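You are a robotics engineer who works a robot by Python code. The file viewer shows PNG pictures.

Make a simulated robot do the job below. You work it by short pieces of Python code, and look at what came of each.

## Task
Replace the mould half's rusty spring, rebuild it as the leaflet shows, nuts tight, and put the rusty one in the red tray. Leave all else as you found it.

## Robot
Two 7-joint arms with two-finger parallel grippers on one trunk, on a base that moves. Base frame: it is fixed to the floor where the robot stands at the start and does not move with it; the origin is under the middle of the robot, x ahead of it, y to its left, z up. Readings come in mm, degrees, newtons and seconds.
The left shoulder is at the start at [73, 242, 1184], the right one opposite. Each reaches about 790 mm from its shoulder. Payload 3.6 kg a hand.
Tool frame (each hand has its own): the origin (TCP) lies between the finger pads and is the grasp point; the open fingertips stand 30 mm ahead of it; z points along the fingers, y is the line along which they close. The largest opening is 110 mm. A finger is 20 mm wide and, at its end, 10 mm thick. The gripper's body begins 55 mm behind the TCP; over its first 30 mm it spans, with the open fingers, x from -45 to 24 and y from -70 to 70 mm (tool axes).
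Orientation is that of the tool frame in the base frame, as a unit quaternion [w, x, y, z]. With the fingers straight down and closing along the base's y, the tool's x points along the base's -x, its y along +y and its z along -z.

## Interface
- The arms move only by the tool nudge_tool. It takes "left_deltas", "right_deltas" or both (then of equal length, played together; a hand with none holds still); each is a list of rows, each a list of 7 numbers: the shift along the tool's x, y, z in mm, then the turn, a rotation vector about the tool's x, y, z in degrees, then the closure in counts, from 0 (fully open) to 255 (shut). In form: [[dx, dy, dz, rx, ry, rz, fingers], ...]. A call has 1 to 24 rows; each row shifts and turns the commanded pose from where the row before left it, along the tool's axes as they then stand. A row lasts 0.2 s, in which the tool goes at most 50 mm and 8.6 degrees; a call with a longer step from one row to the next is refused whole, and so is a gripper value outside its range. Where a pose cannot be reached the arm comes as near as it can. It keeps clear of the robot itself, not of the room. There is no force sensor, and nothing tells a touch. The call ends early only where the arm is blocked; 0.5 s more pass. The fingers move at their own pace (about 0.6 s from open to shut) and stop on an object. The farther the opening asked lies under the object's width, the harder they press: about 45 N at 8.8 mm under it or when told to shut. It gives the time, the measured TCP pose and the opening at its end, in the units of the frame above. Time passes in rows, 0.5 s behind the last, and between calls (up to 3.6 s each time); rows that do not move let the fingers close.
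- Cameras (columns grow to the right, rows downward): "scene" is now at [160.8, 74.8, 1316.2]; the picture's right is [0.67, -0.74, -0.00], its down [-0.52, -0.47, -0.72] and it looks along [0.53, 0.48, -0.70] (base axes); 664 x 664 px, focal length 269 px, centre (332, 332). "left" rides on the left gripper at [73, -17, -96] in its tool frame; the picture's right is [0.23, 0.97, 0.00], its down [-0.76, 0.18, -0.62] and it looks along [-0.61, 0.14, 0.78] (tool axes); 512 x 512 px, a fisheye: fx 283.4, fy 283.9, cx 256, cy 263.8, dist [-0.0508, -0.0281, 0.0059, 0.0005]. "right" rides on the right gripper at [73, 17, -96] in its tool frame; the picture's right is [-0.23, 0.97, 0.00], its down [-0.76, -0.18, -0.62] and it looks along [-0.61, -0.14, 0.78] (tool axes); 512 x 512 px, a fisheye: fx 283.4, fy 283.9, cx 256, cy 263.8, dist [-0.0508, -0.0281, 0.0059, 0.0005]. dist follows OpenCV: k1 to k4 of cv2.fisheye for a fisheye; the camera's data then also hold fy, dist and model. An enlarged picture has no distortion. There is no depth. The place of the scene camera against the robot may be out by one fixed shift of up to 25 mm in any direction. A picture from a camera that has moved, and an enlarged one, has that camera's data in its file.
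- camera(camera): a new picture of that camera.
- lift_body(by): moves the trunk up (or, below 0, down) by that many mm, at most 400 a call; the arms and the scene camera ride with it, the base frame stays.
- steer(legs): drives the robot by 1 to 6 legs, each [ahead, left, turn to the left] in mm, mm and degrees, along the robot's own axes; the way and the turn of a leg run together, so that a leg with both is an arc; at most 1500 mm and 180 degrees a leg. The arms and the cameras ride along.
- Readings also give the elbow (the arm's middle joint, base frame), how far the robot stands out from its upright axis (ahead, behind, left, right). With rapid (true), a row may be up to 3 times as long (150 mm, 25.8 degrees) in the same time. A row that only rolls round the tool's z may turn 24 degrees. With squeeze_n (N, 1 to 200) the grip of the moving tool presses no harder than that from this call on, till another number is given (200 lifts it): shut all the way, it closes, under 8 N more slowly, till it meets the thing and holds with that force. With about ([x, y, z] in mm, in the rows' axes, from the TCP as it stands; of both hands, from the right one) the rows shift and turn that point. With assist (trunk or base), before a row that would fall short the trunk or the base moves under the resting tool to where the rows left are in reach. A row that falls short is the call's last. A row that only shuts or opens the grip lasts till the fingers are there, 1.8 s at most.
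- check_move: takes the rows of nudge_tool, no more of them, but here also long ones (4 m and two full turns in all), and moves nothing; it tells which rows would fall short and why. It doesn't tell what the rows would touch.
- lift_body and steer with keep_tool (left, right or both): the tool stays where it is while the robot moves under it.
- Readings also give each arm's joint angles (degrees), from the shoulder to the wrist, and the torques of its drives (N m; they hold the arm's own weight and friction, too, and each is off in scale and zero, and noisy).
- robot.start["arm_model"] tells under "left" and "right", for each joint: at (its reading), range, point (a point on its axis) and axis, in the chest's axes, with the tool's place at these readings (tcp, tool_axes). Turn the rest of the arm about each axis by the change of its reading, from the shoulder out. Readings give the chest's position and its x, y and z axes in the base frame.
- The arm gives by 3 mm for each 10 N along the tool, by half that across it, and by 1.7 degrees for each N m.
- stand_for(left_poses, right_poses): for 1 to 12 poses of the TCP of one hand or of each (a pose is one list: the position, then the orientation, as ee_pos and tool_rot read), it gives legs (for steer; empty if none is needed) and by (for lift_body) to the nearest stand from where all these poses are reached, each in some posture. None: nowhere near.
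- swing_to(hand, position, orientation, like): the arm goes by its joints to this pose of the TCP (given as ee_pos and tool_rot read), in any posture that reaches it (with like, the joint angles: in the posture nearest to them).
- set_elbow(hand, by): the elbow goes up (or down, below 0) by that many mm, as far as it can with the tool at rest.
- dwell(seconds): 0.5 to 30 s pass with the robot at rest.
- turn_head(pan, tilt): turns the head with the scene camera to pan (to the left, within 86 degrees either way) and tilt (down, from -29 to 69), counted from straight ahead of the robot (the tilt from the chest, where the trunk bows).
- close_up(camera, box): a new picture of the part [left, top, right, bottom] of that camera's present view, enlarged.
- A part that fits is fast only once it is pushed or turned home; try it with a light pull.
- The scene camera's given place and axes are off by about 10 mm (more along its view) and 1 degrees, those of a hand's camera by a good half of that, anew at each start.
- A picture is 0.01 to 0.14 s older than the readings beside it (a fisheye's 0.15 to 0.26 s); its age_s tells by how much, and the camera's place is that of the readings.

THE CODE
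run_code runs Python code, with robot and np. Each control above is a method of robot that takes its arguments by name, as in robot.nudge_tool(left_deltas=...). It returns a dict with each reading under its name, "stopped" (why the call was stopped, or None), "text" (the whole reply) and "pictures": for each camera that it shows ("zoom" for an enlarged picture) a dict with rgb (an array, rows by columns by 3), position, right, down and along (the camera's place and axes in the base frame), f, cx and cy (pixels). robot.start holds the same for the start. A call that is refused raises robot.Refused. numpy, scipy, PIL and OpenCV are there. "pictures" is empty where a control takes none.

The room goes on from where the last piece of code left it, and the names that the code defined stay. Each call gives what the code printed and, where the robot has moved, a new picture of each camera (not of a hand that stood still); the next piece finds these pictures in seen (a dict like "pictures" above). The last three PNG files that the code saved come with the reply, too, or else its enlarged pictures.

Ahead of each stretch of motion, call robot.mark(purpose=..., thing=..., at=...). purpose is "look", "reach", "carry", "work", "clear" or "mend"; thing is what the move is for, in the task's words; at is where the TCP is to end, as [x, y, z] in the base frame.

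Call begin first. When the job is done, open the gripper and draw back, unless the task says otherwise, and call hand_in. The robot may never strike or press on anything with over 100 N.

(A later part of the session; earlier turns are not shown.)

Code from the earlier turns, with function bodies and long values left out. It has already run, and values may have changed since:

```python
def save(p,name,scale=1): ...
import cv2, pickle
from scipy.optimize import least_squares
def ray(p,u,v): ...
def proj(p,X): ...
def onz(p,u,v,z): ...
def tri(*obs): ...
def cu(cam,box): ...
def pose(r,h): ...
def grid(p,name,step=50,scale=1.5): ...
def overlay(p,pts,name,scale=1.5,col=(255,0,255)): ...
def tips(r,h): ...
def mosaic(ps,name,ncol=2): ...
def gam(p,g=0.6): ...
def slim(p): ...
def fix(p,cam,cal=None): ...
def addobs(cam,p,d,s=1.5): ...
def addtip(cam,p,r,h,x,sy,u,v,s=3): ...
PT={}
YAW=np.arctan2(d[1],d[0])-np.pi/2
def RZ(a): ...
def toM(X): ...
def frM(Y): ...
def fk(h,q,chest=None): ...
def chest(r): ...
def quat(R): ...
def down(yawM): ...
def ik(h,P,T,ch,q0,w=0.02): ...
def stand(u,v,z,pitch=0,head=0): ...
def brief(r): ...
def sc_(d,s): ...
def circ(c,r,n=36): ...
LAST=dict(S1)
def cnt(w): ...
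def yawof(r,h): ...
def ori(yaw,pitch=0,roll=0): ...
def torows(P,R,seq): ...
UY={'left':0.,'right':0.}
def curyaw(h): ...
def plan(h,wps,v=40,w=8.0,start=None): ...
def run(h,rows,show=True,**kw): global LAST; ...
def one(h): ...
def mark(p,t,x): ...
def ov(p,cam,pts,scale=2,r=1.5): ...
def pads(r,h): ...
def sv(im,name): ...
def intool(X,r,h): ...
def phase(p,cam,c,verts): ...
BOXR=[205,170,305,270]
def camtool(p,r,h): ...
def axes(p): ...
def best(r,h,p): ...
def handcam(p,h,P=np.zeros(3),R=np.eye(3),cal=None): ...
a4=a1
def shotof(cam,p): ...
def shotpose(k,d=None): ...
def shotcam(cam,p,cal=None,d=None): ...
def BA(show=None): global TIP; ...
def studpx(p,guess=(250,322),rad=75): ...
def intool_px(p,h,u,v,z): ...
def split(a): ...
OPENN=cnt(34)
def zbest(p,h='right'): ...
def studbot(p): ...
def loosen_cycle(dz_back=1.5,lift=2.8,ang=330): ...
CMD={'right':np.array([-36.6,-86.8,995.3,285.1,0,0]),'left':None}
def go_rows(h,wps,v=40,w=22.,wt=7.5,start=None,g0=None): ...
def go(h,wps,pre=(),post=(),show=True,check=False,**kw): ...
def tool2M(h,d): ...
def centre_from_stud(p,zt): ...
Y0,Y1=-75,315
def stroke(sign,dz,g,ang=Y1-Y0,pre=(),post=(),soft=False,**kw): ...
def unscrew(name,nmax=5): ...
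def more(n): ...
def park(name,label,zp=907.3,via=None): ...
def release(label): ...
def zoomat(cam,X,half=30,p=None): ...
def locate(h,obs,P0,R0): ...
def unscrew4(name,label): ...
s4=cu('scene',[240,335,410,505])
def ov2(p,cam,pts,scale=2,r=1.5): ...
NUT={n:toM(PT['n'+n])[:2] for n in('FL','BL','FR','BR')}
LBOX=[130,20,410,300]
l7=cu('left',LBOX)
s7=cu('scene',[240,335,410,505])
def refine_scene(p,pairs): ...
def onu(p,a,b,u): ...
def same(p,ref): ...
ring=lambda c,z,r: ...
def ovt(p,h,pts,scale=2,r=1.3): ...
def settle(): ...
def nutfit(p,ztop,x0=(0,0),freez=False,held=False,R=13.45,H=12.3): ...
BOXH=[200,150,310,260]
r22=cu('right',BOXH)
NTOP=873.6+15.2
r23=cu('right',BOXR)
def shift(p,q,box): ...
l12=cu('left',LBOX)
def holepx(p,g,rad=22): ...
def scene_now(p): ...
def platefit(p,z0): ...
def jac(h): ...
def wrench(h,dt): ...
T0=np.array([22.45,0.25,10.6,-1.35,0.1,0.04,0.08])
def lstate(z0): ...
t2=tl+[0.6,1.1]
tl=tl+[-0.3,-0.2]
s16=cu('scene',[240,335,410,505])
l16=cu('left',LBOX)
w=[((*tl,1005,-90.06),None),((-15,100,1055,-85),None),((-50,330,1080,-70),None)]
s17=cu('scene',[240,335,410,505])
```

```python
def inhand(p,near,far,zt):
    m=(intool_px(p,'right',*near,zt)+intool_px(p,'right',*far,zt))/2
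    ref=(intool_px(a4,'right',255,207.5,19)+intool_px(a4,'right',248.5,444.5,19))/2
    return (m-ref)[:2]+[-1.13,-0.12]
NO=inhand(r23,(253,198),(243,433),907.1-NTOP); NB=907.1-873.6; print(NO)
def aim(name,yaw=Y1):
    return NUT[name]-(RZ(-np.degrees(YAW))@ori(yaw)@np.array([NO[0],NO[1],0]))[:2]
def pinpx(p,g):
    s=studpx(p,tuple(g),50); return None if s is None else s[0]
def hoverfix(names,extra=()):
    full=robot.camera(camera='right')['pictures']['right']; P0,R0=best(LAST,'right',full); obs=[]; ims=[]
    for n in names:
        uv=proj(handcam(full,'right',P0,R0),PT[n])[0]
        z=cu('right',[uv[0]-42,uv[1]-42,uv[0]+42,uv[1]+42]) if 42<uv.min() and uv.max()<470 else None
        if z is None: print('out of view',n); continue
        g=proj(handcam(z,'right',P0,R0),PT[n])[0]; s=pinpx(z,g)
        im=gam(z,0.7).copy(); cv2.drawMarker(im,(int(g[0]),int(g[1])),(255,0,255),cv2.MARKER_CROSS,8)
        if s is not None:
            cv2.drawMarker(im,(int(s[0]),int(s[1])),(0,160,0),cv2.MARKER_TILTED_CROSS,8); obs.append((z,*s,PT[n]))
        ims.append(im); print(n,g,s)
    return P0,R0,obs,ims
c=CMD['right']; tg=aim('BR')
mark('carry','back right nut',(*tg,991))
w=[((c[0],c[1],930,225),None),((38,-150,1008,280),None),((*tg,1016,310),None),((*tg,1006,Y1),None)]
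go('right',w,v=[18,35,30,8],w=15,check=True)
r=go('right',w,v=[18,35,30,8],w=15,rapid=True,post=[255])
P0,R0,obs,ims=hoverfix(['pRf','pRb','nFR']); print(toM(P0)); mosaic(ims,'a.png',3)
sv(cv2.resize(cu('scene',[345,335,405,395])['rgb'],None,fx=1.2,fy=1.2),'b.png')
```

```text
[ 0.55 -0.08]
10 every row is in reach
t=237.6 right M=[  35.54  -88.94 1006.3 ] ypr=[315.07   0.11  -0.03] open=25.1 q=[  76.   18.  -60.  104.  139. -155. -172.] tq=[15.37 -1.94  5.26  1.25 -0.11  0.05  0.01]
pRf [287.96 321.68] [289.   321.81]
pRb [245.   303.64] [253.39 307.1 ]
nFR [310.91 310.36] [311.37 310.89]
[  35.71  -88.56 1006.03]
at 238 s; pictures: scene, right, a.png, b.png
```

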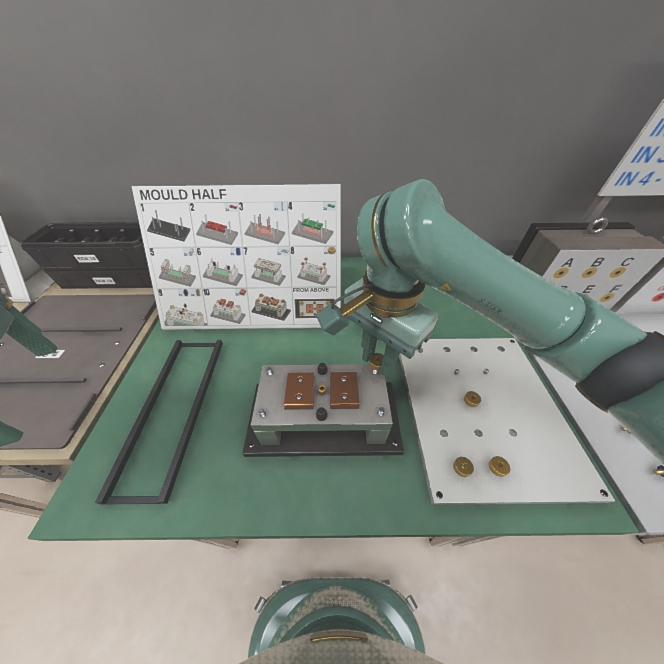

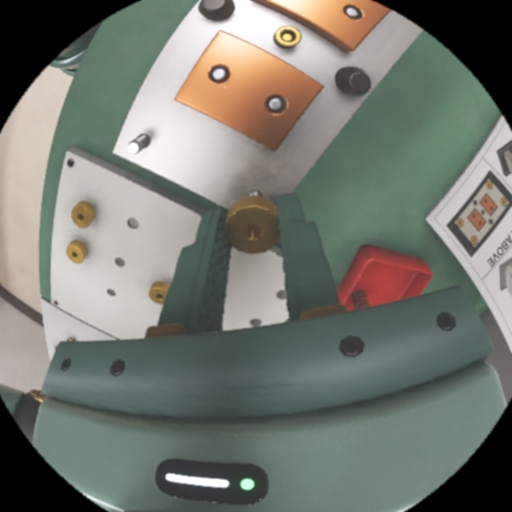

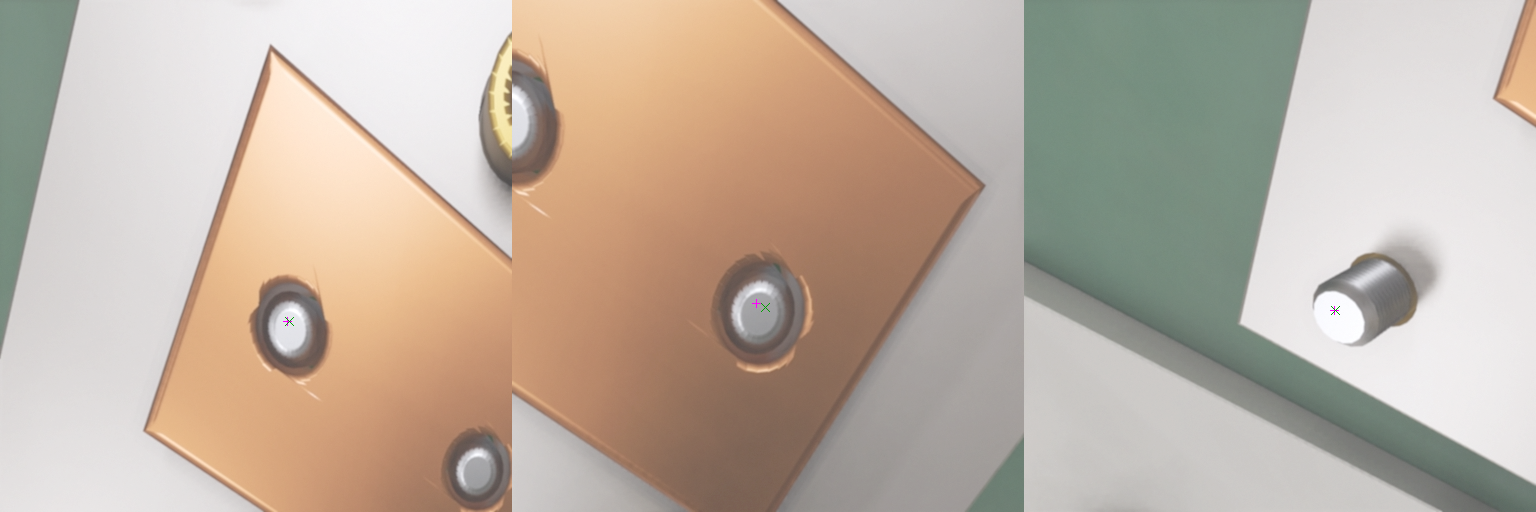

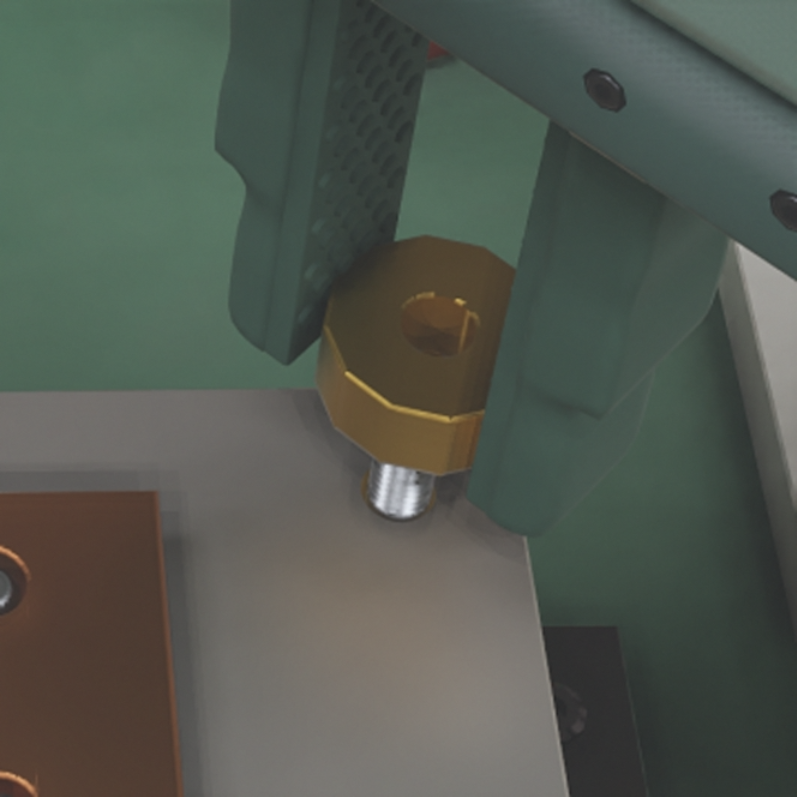

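```python
o2=[(obs[0][0],287,329,PT['pRf']),(obs[1][0],248,315,PT['pRb']),(obs[2][0],315,317,PT['nFR'])]
res=locate('right',o2,P0,R0); print(res, 'aim',aim('BR'))
sfull=cu('scene',[240,335,410,505]); q=scene_now(sfull); zs_=cu('scene',[345,335,405,395])
print('nut top from head camera',toM(onz(same(zs_,q),440/1.2,325/1.2,res[0][2]-18.3)),'stud foot',toM(onz(same(zs_,q),399/1.2,490/1.2,952.7)),NUT['BR'])
```

```text
(array([  35.2 ,  -87.9 , 1005.81]), array([-0.7 ,  0.46, -0.22, -0.05,  0.02,  0.  ]), array([ 2.75,  0.83, -1.76, -1.78, -1.37,  0.84])) aim [ 35.76 -87.42]
6 cam [-0.41 -0.72  0.2  -0.01  0.01  0.  ] res 0.26402272993584575
nut top from head camera [ 35.73 -88.07 987.51] stud foot [ 36.12 -87.3  952.7 ] [ 35.31 -87.09]
at 238 s; pictures: 314_zoom.png, 315_zoom.png
```

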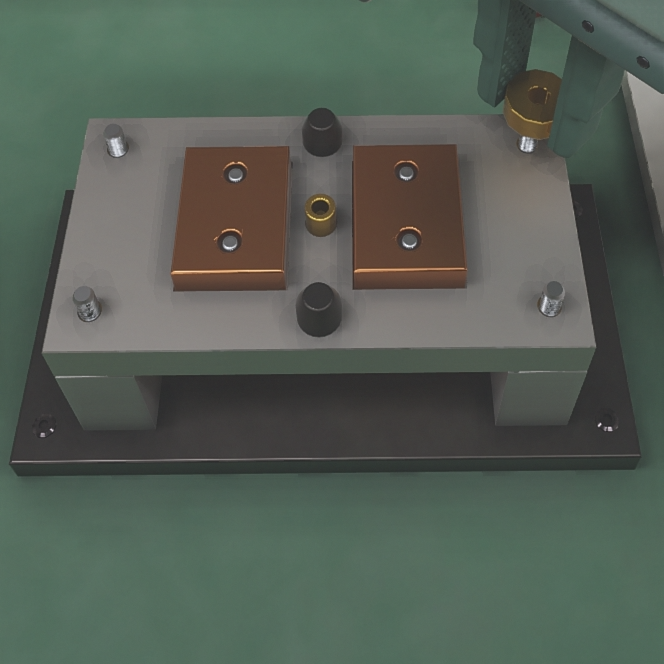

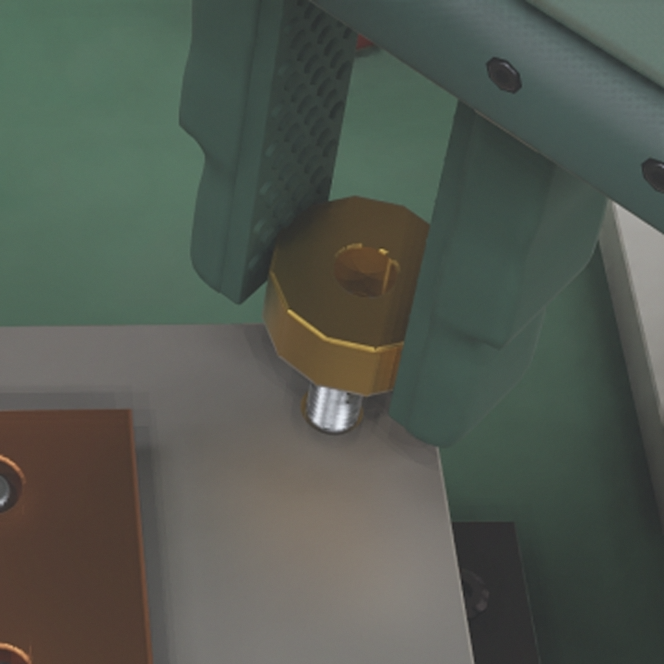

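```python
CMD['right'][:3]=[35.25,-88.0,1005.9]
TR0=np.array(LAST['right_joint torques'])
tg=aim('BR')
mark('work','back right nut',(*tg,986))
r=go('right',[((*tg,1000,Y1),None),((*tg,989.5,Y1),None)],v=[3,3.5],post=[255])
p1=cu('right',BOXR); print(zbest(p1),wrench('right',np.array(LAST['right_joint torques'])-TR0),studbot(p1)); sv(cv2.resize(gam(p1),None,fx=1.5,fy=1.5),'a.png')
```

```text
t=239.1 right M=[ 35.8  -87.55 991.4 ] ypr=[315.07   0.09  -0.14] open=25.1 q=[  73.   18.  -60.  104.  137. -156. -173.] tq=[13.81 -1.11  3.69  0.77 -0.31  0.01  0.02]
[ 36.04 -87.09 991.86] (array([0.37, 0.8 , 5.94]), array([-0.16,  0.25,  0.02])) 298.94881660899654
at 239 s; pictures: scene, right, a.png
```

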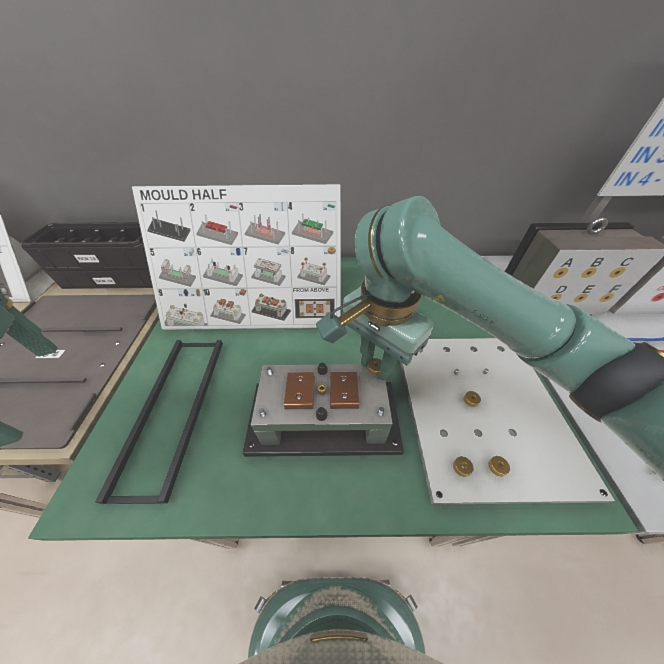

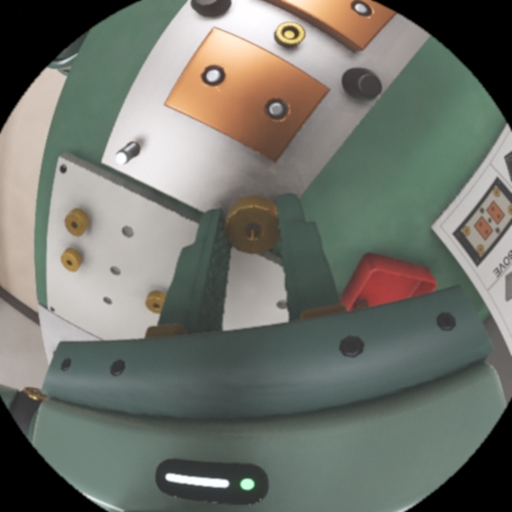

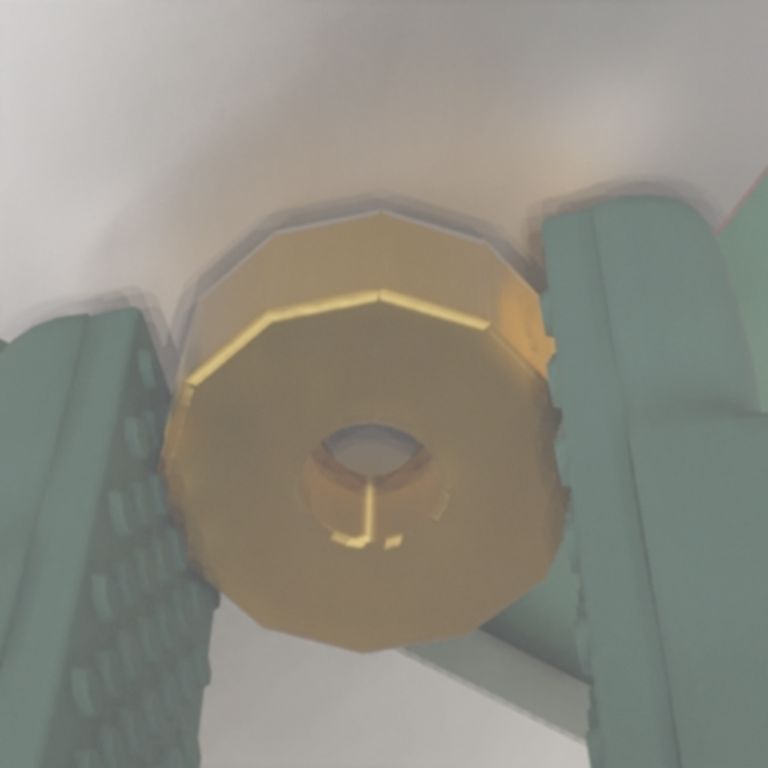

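```python
def rep(tag,p):
    print(tag,'t',LAST['t'],'hand',zbest(p),'cmd',CMD['right'][:4],'yaw',curyaw('right'),'open',LAST['right_opening'],'tq',np.array(LAST['right_joint torques']),'stop',LAST['stopped'])
r=stroke(-1,-1.2,255,soft=True,about=[float(NO[0]),float(NO[1]),0]); p2=cu('right',BOXR); rep('1',p2)
mosaic([gam(p1),gam(p2)],'a.png')
```

```text
1 t 243.1 hand [ 35.48 -87.48 990.96] cmd [ 35.76 -87.42 988.3  -75.  ] yaw [-74.8   0.    0. ] open 25.0 tq [13.56 -0.82  3.26 -2.55 -0.22  0.33  0.05] stop None
at 243 s; pictures: scene, right, a.png
```

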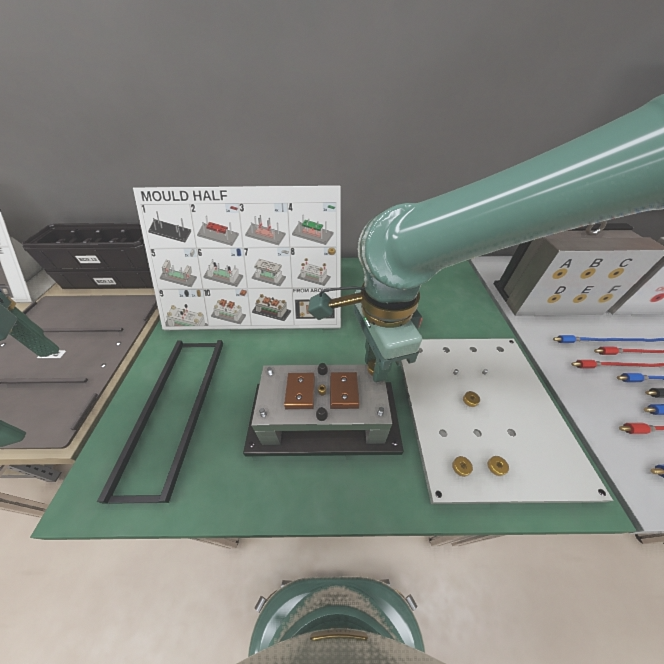

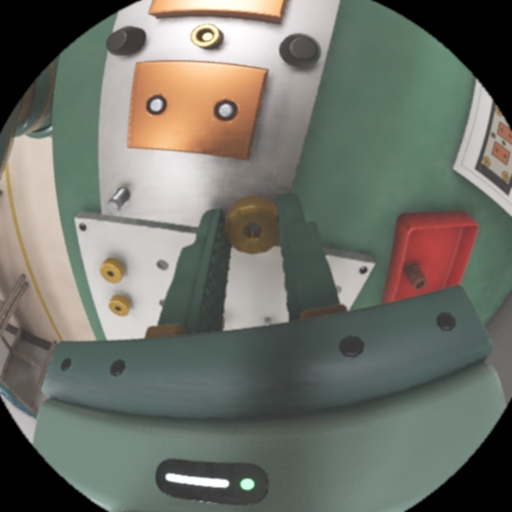

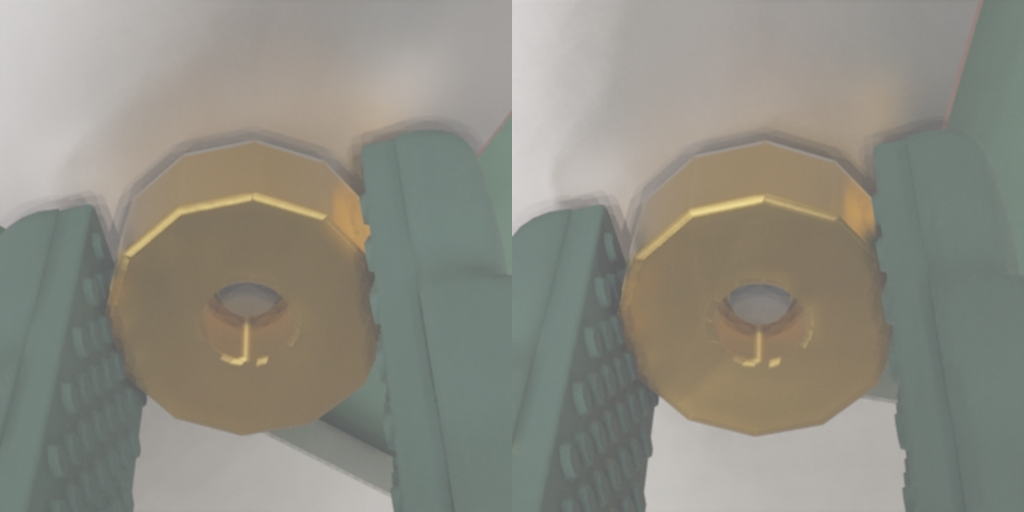

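```python
def back(dz,dx=(0,0)):
    A=split(Y1-Y0); rows=[[0]*6+[OPENN]]+[[0,0,-dz*a/(Y1-Y0),0,0,-a,OPENN] for a in A]+[[0]*6+[255]]
    rows[1][0]=float(np.clip(dx[0],-1,1)); rows[1][1]=float(np.clip(dx[1],-.5,.5))
    r=run('right',rows,show=False); CMD['right']=CMD['right']+[0,0,dz,Y1-Y0,0,0]; UY['right']=CMD['right'][3]; return r
ims=[]
back(2.1,NO); CMD['right'][:2]=NUT['BR']
r=stroke(-1,-1.35,255); p=cu('right',BOXR); rep('2',p); ims.append(gam(p))
back(0); r=stroke(-1,-1.35,255); p=cu('right',BOXR); rep('3',p); ims.append(gam(p))
back(0); r=stroke(-1,-1.35*168/390,255,ang=168); p=cu('right',BOXR); rep('4a',p); ims.append(gam(p))
mosaic(ims,'a.png',3)
```

```text
2 t 251.8 hand [ 36.05 -87.25 988.54] cmd [ 35.31 -87.09 989.05 -75.  ] yaw [-74.9    0.1   -0.05] open 25.0 tq [15.15 -0.08  4.71 -3.29 -0.16  0.12  0.05] stop None
3 t 260.5 hand [ 35.28 -87.23 986.42] cmd [ 35.31 -87.09 987.7  -75.  ] yaw [-75.15   0.41   0.04] open 25.0 tq [16.62  0.34  4.88 -4.02 -0.16  0.11  0.04] stop None
4a t 267.2 hand [ 35.33 -87.   985.66] cmd [ 35.31 -87.09 987.12 147.  ] yaw [146.83  -0.01  -0.11] open 25.1 tq [15.23 -0.63  6.   -0.28 -0.28  0.11  0.04] stop None
at 267 s; pictures: scene, right, a.png
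```

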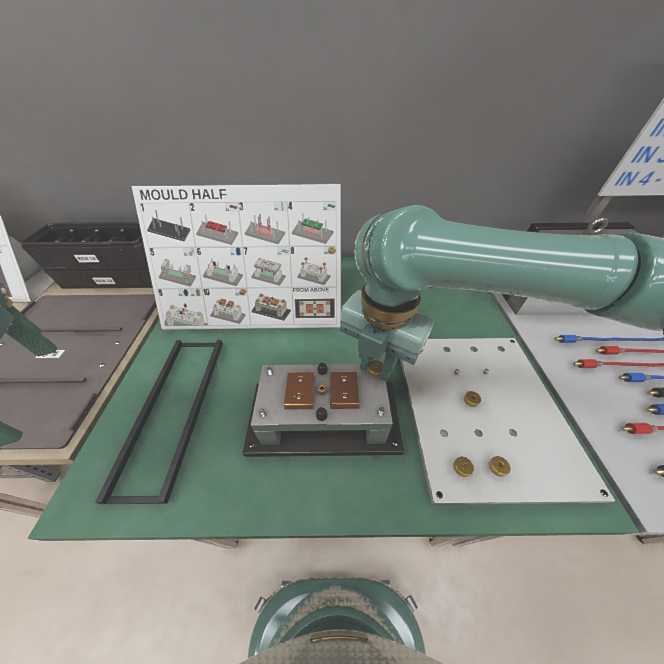

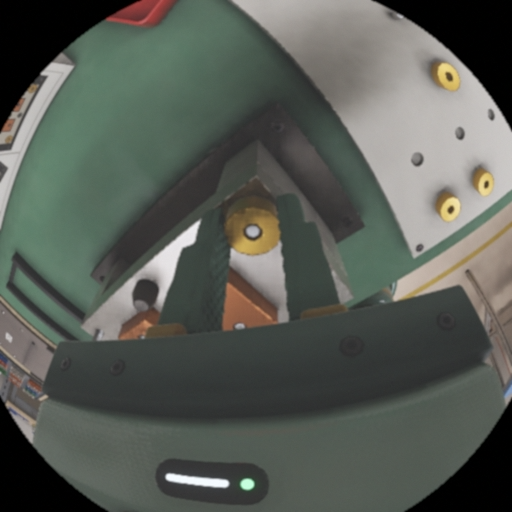

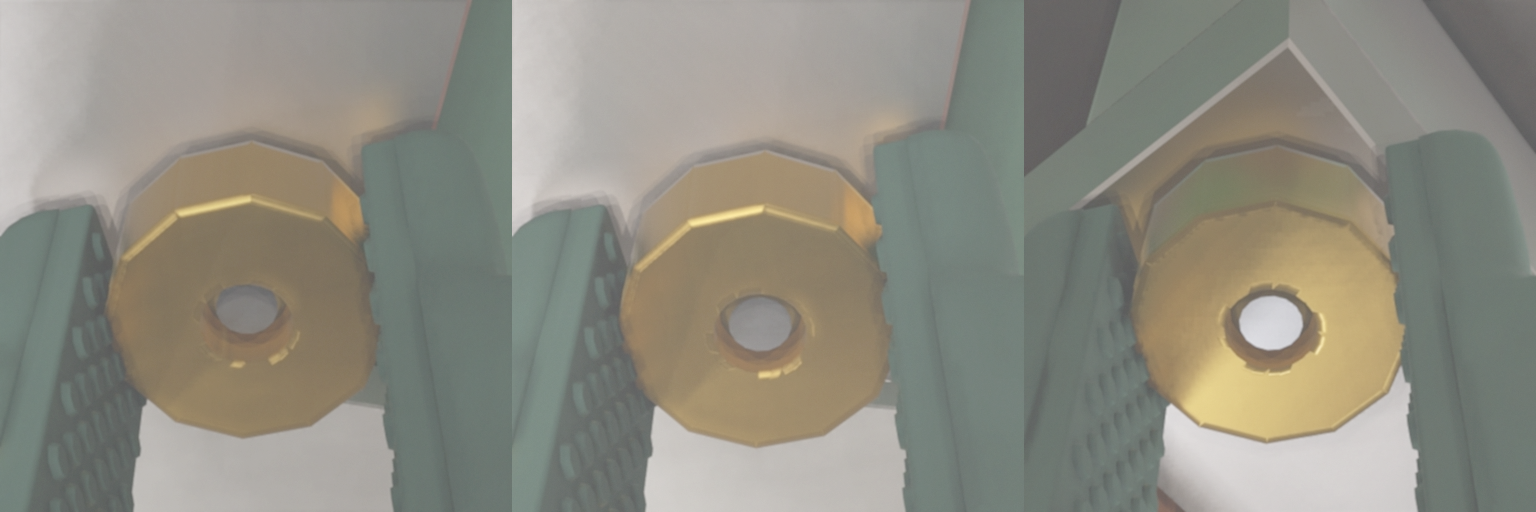

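```python
def step(ang,n):
    rows=[[0,0,1.0*ang/n/390,0,0,ang/n,255] for _ in range(n)]
    r=run('right',rows,show=False); CMD['right']=CMD['right']+[0,0,-1.0*ang/390,-ang,0,0]; UY['right']=CMD['right'][3]
    lag=curyaw('right')[0]-CMD['right'][3]; tq=LAST['right_joint torques'][6]
    print('cmd yaw %.0f lag %.1f tq7 %.2f open %.1f z %.1f'%(CMD['right'][3],lag,tq,LAST['right_opening'],LAST['right_ee_pos'][2]),LAST['stopped']); return tq,lag
for i in range(7):
    tq,lag=step(30,2)
    if abs(tq)>0.25 or LAST['stopped'] or LAST['right_opening']>25.6: break
p=cu('right',BOXR)
```

```text
cmd yaw 117 lag -0.1 tq7 0.07 open 25.1 z 985.6 None
cmd yaw 87 lag -0.0 tq7 0.04 open 25.1 z 985.5 None
cmd yaw 57 lag -0.1 tq7 0.04 open 25.1 z 985.4 None
cmd yaw 27 lag 0.4 tq7 0.16 open 25.1 z 985.3 None
cmd yaw -3 lag 0.2 tq7 0.26 open 25.8 z 985.0 None
at 271 s; pictures: scene, right, 337_zoom.png
```

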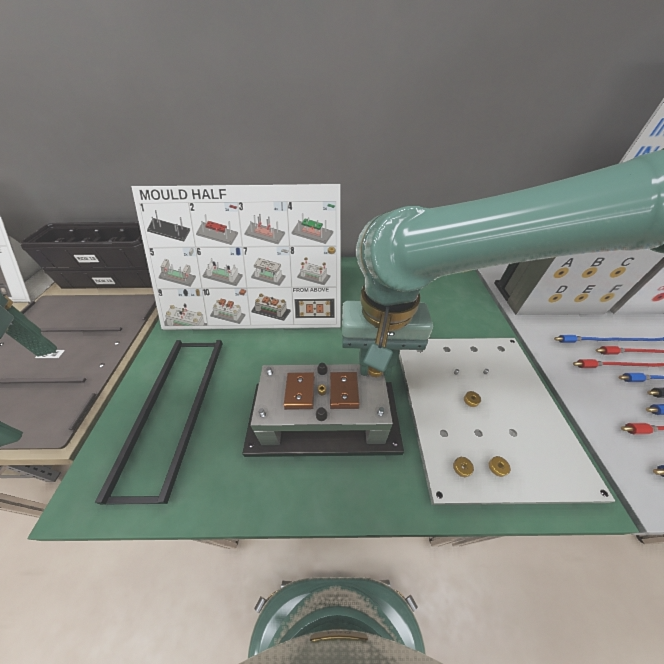

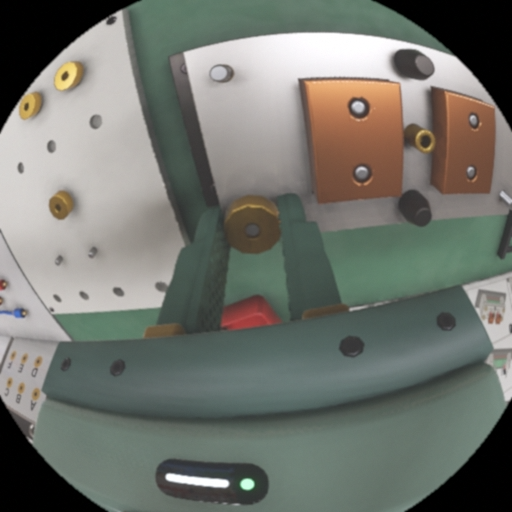

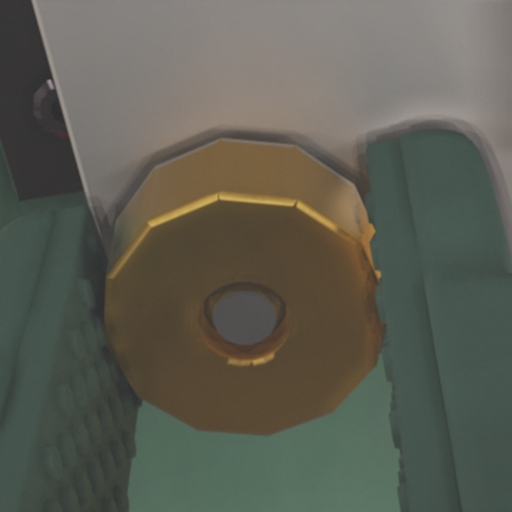

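```python
def nutphase(p,c=(247,318)):
    """turn of the nut's twelve corners in the tool frame, from the edge of its top face"""
    hc=handcam(p,'right'); g=cv2.GaussianBlur(p['rgb'].astype(np.float32),(0,0),1.0)
    from scipy.ndimage import map_coordinates
    br=(g[...,0]-g[...,2])/(g.max(2)+5)
    ang=np.radians(np.arange(128,236,2.)); rr=np.arange(11,16,0.05); c0=intool_px(p,'right',*c,18.5); pts=[]
    for a in ang:
        X=c0+np.stack([rr*np.cos(a),rr*np.sin(a),0*rr],1); uv=proj(hc,X)-0.5
        v=map_coordinates(br,[uv[:,1],uv[:,0]],order=1); d=np.gradient(v); i=np.argmin(d); pts.append(X[i,:2])
    pts=np.array(pts)
    def f(x):
        d=pts-x[:2]; a=np.degrees(np.arctan2(d[:,1],d[:,0])); return np.concatenate([np.hypot(*d.T)*np.cos(np.radians((a-x[2])%30-15))-x[3],[(x[3]-13)*2]])
    s=min([least_squares(f,[c0[0],c0[1],ph,13],loss='soft_l1',f_scale=0.05) for ph in(0,7,15,22)],key=lambda s:s.cost)
    return round(s.x[2]%30,1),round(float(np.median(np.abs(s.fun))),3)
print('square',nutphase(a4,(250,328)),'now',nutphase(p), 'world phase',(curyaw('right')[0]-nutphase(p)[0])%30)
ims=[gam(p)]
for i in range(4):
    step(9,1); p=cu('right',BOXR); ph=nutphase(p); ims.append(gam(p)); print('   ',ph,'world phase',(curyaw('right')[0]-ph[0])%30)
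mosaic(ims,'a.png',3)
```

```text
square (np.float64(15.1), 0.039) now (np.float64(3.8), 0.02) world phase 23.38006596736618
cmd yaw -12 lag -0.0 tq7 0.11 open 25.4 z 985.0 None
    (np.float64(20.0), 0.022) world phase 27.96138012407586
cmd yaw -21 lag 1.2 tq7 0.50 open 25.5 z 986.6 None
    (np.float64(14.5), 0.024) world phase 25.66335665941002
cmd yaw -30 lag 0.4 tq7 0.32 open 25.8 z 986.6 None
    (np.float64(6.4), 0.02) world phase 24.012023562591388
cmd yaw -39 lag 0.2 tq7 0.13 open 25.4 z 986.7 None
    (np.float64(27.1), 0.027) world phase 24.060389974739763
at 273 s; pictures: scene, right, a.png
```

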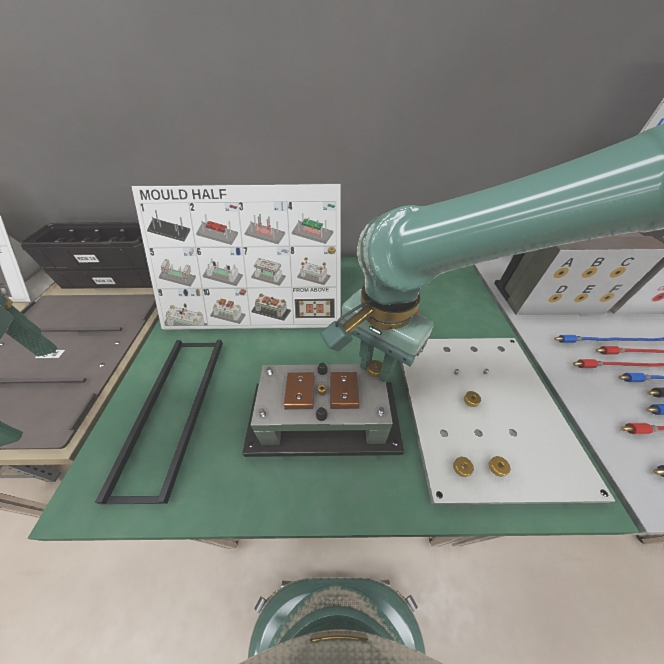

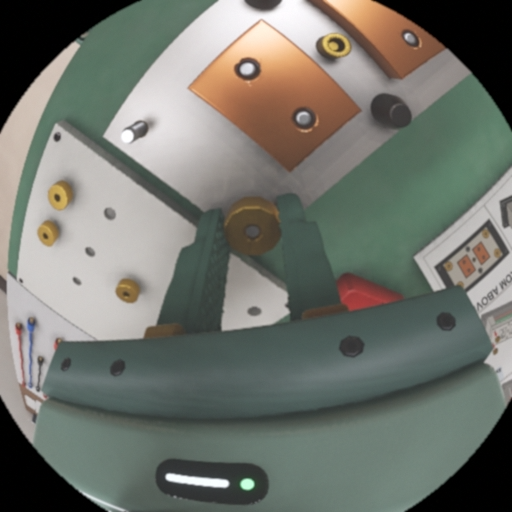

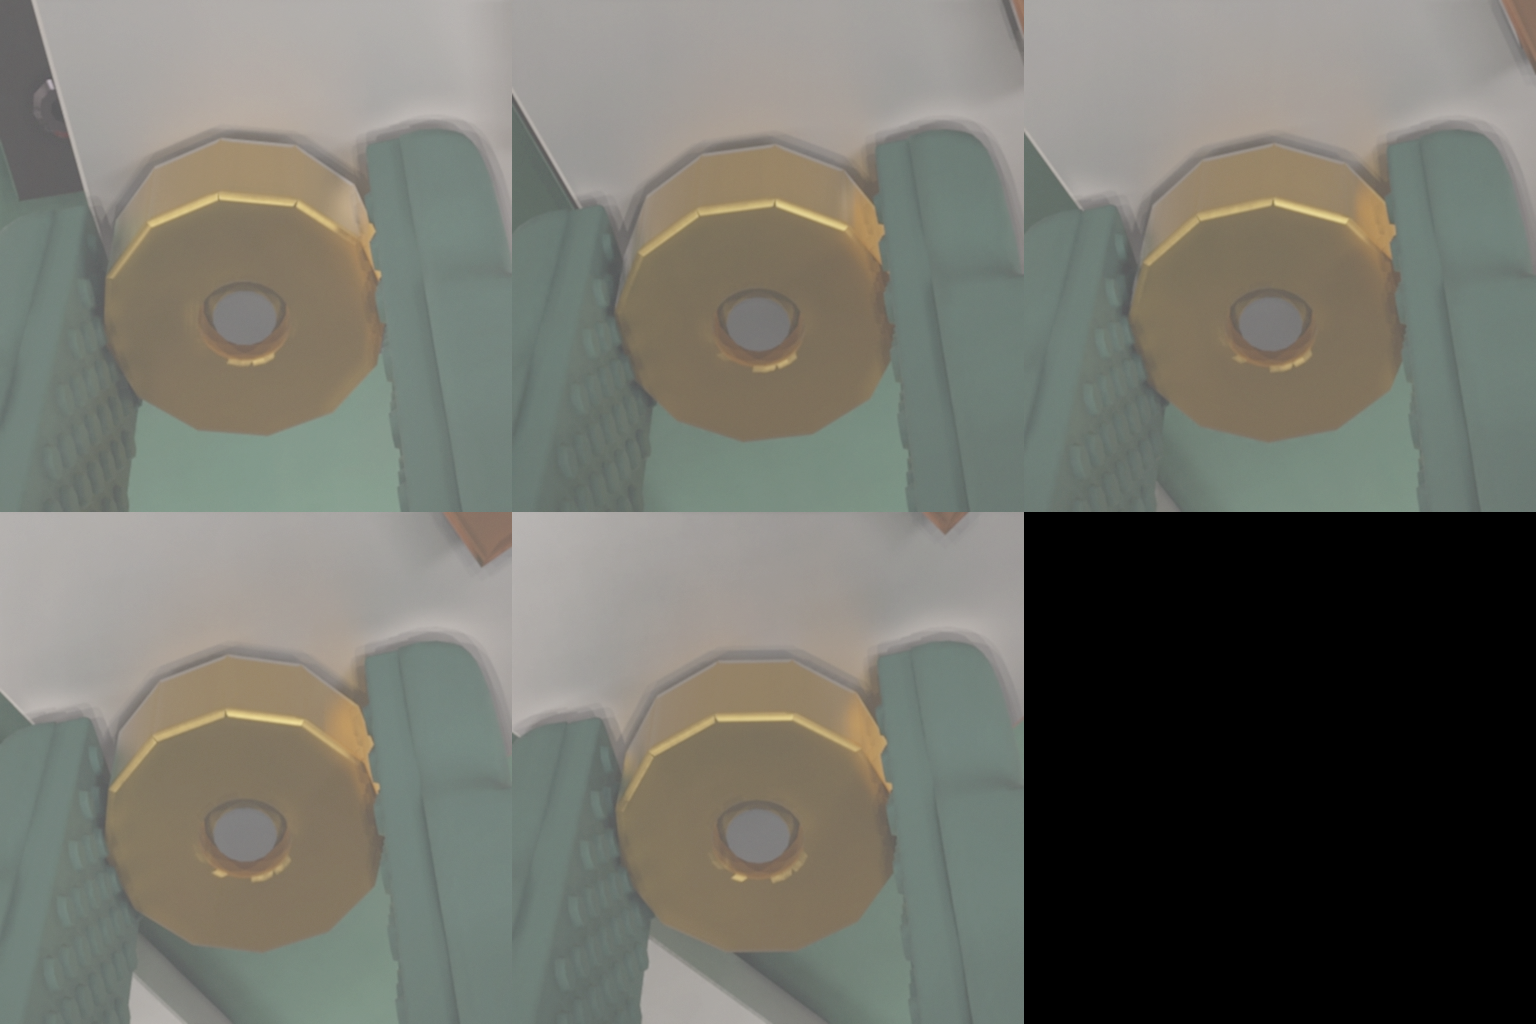

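```python
PARKM={'FR':np.array([-90.0,-214.2]),'FL':np.array([-89.6,-269.0]),'BL':np.array([23.3,-269.3])}
YP=165
def fetch(name,label,prev,via):
    c=CMD['right'].copy(); pu,pv=PARKM[name]
    mark('clear',prev,(c[0],c[1],1012))
    run('right',[[0]*6+[cnt(36)]],show=False)
    y0=c[3]; f=lambda s:y0+(YP-y0)*s
    w=[((c[0],c[1],1010,y0),None)]+[((*x,f(s)),None) for x,s in via]+[((pu,pv,960,f(0.95)),None),((pu,pv,927,YP),None)]
    vs=[18]+[42]*len(via)+[40,16]
    rows,_,_=go_rows('right',w,v=vs,w=20); t=robot.check_move(right_deltas=rows)['text']; print(len(rows),t)
    if not t.startswith('every'): return None
    mark('reach',label,(pu,pv,907.3))
    go('right',w,v=vs,w=20,rapid=True,post=[cnt(36)])
    p=cu('right',BOXH); z=zbest(p); fit=nutfit(p,z[2]-NTOP); print(z,fit)
    return p,z,fit
res=fetch('FL','front left nut','back right nut',[((0,-160,1015),0.4)])
s18=cu('scene',[240,335,410,505])
```

```text
16 every row is in reach
t=277.6 right M=[ -89.26 -269.36  926.  ] ypr=[165.09  -0.23  -0.12] open=35.5 q=[  85.   66.  -92.  140.  108. -102.  -59.] tq=[ 9.86  0.72  4.41  0.85 -0.12  0.13  0.01]
[ -90.04 -269.39  925.3 ] (array([ 1.49,  1.71, 13.64, 36.5 , -7.33]), np.float64(7.757781844141804))
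at 278 s; pictures: scene, right, 351_zoom.png, 352_zoom.png
```

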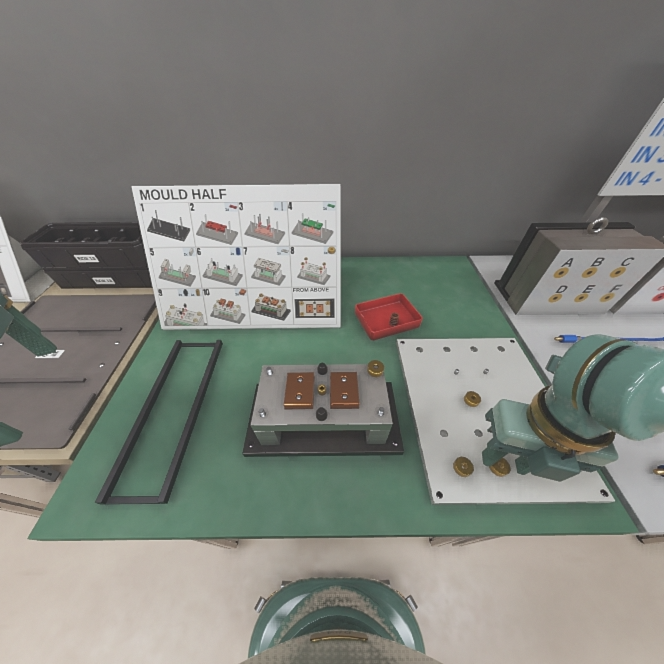

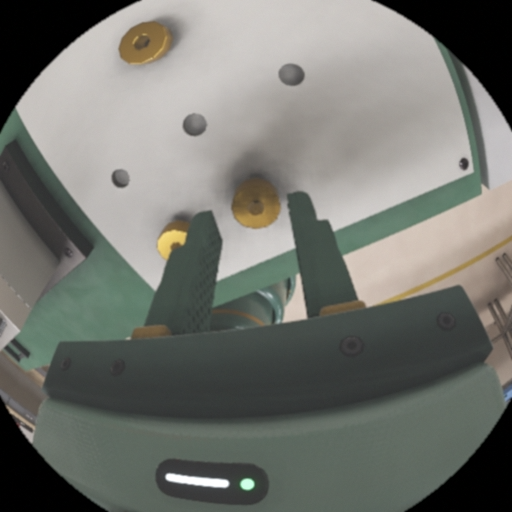

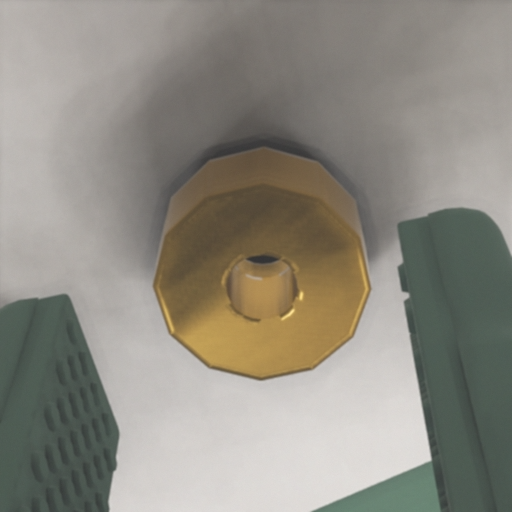

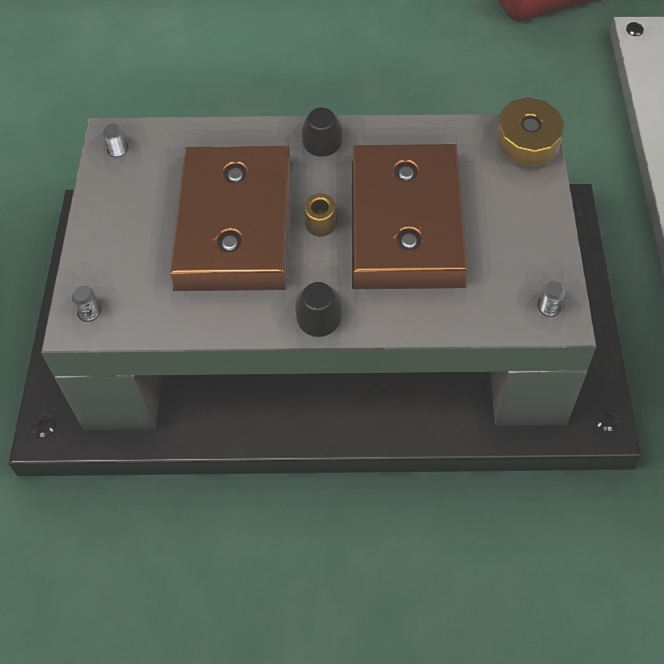

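```python
settle(); one('right')
p=cu('right',BOXH); z=zbest(p); print(z,nutfit(p,z[2]-NTOP)); mosaic([gam(p),gam(r22)],'a.png')
```

```text
t=278.1 right M=[ -88.94 -269.36  925.8 ] ypr=[164.98  -0.11  -0.12] open=35.5 q=[  85.   66.  -92.  140.  108. -102.  -59.] tq=[ 9.25  0.41  4.48  0.6  -0.06  0.02  0.05]
[ -89.68 -269.37  925.1 ] (array([-0.67,  1.  , 14.63, 36.3 , -2.81]), np.float64(3.4573337689057975))
at 278 s; pictures: scene, a.png
```

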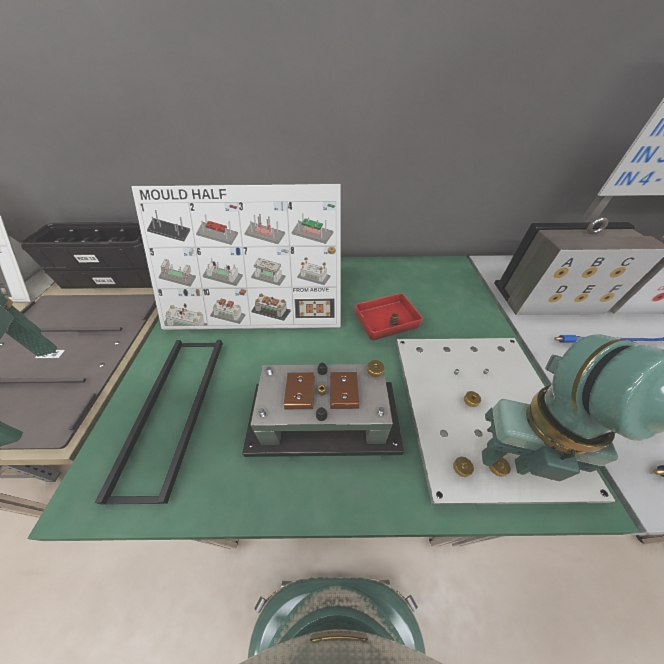

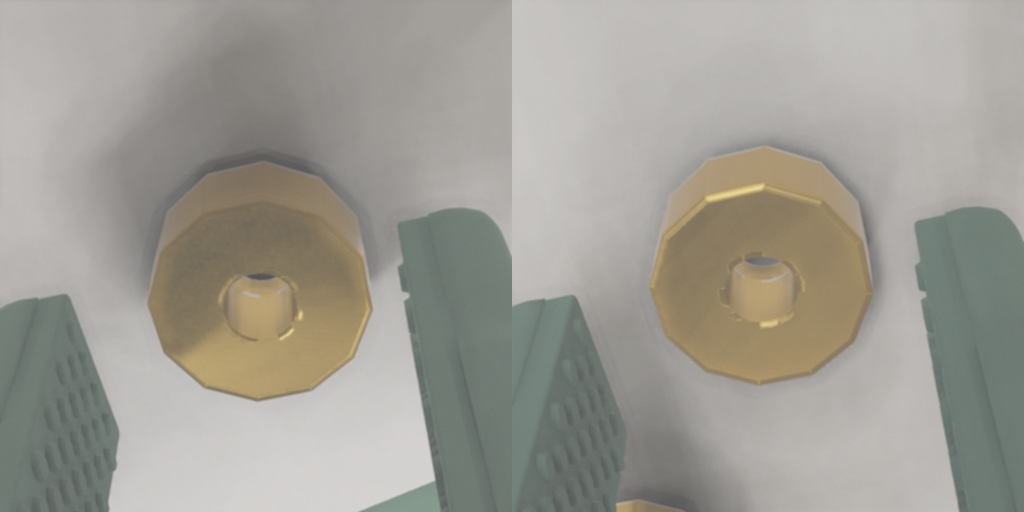

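```python
def grasp_carry(off,zh,name,label,via):
    CMD['right'][2]=zh
    tg=CMD['right'][:2]+tool2M('right',[off[0],off[1],0])[:2]
    go('right',[((*tg,907.2,YP),None)],v=7,post=[255])
    ph=cu('right',BOXR); zg=zbest(ph); print('grip',zg,LAST['right_opening'])
    if not 24<LAST['right_opening']<27: return ph,zg
    CMD['right'][:3]=(CMD['right'][:3]+zg)/2
    c=CMD['right'].copy(); tg=NUT[name]; f=lambda s:YP+(Y1-YP)*s
    w=[((c[0],c[1],930,YP),None)]+[((*x,f(s)),None) for x,s in via]+[((*tg,1016,f(0.97)),None),((*tg,1006,Y1),None)]
    vs=[18]+[42]*len(via)+[35,8]
    rows,_,_=go_rows('right',w,v=vs,w=18); t=robot.check_move(right_deltas=rows)['text']; print(len(rows),t)
    if t.startswith('every'):
        mark('carry',label,(*tg,991))
        go('right',w,v=vs,w=18,rapid=True,show=False); settle(); one('right')
    return ph,zg
ph,zg=grasp_carry((-0.9,1.0),925.6,'FL','front left nut',[((-68,-165,1012),0.3),((-45,0,1028),0.72)])
P0,R0,obs,ims=hoverfix(['sFL','sBL','nBL']); print(toM(P0)); pn=cu('right',BOXR); mosaic(ims+[gam(pn)],'a.png',2)
zs_=cu('scene',[230,375,290,435]); sv(cv2.resize(zs_['rgb'],None,fx=1.2,fy=1.2),'b.png')
```

```text
t=279.9 right M=[ -90.65 -269.1   907.5 ] ypr=[164.98  -0.23  -0.12] open=24.9 q=[  82.   66.  -93.  139.  103. -100.  -60.] tq=[ 9.75  1.35  4.34  1.1  -0.07  0.04  0.02]
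grip [ -90.82 -268.99  907.34] 24.9
14 every row is in reach
t=283.7 right M=[ -37.2    85.79 1007.  ] ypr=[314.96   0.25   0.06] open=24.9 q=[  81.   -8.  -71.   91.  129. -144. -165.] tq=[14.48 -3.28  5.58  1.34 -0.09  0.11  0.02]
sFL [254.87 293.31] [255.33 293.8 ]
sBL [224.46 291.76] [224.97 292.22]
nBL [236.11 255.62] [236.66 256.1 ]
[ -36.37   85.01 1006.86]
at 284 s; pictures: scene, right, a.png, b.png
```

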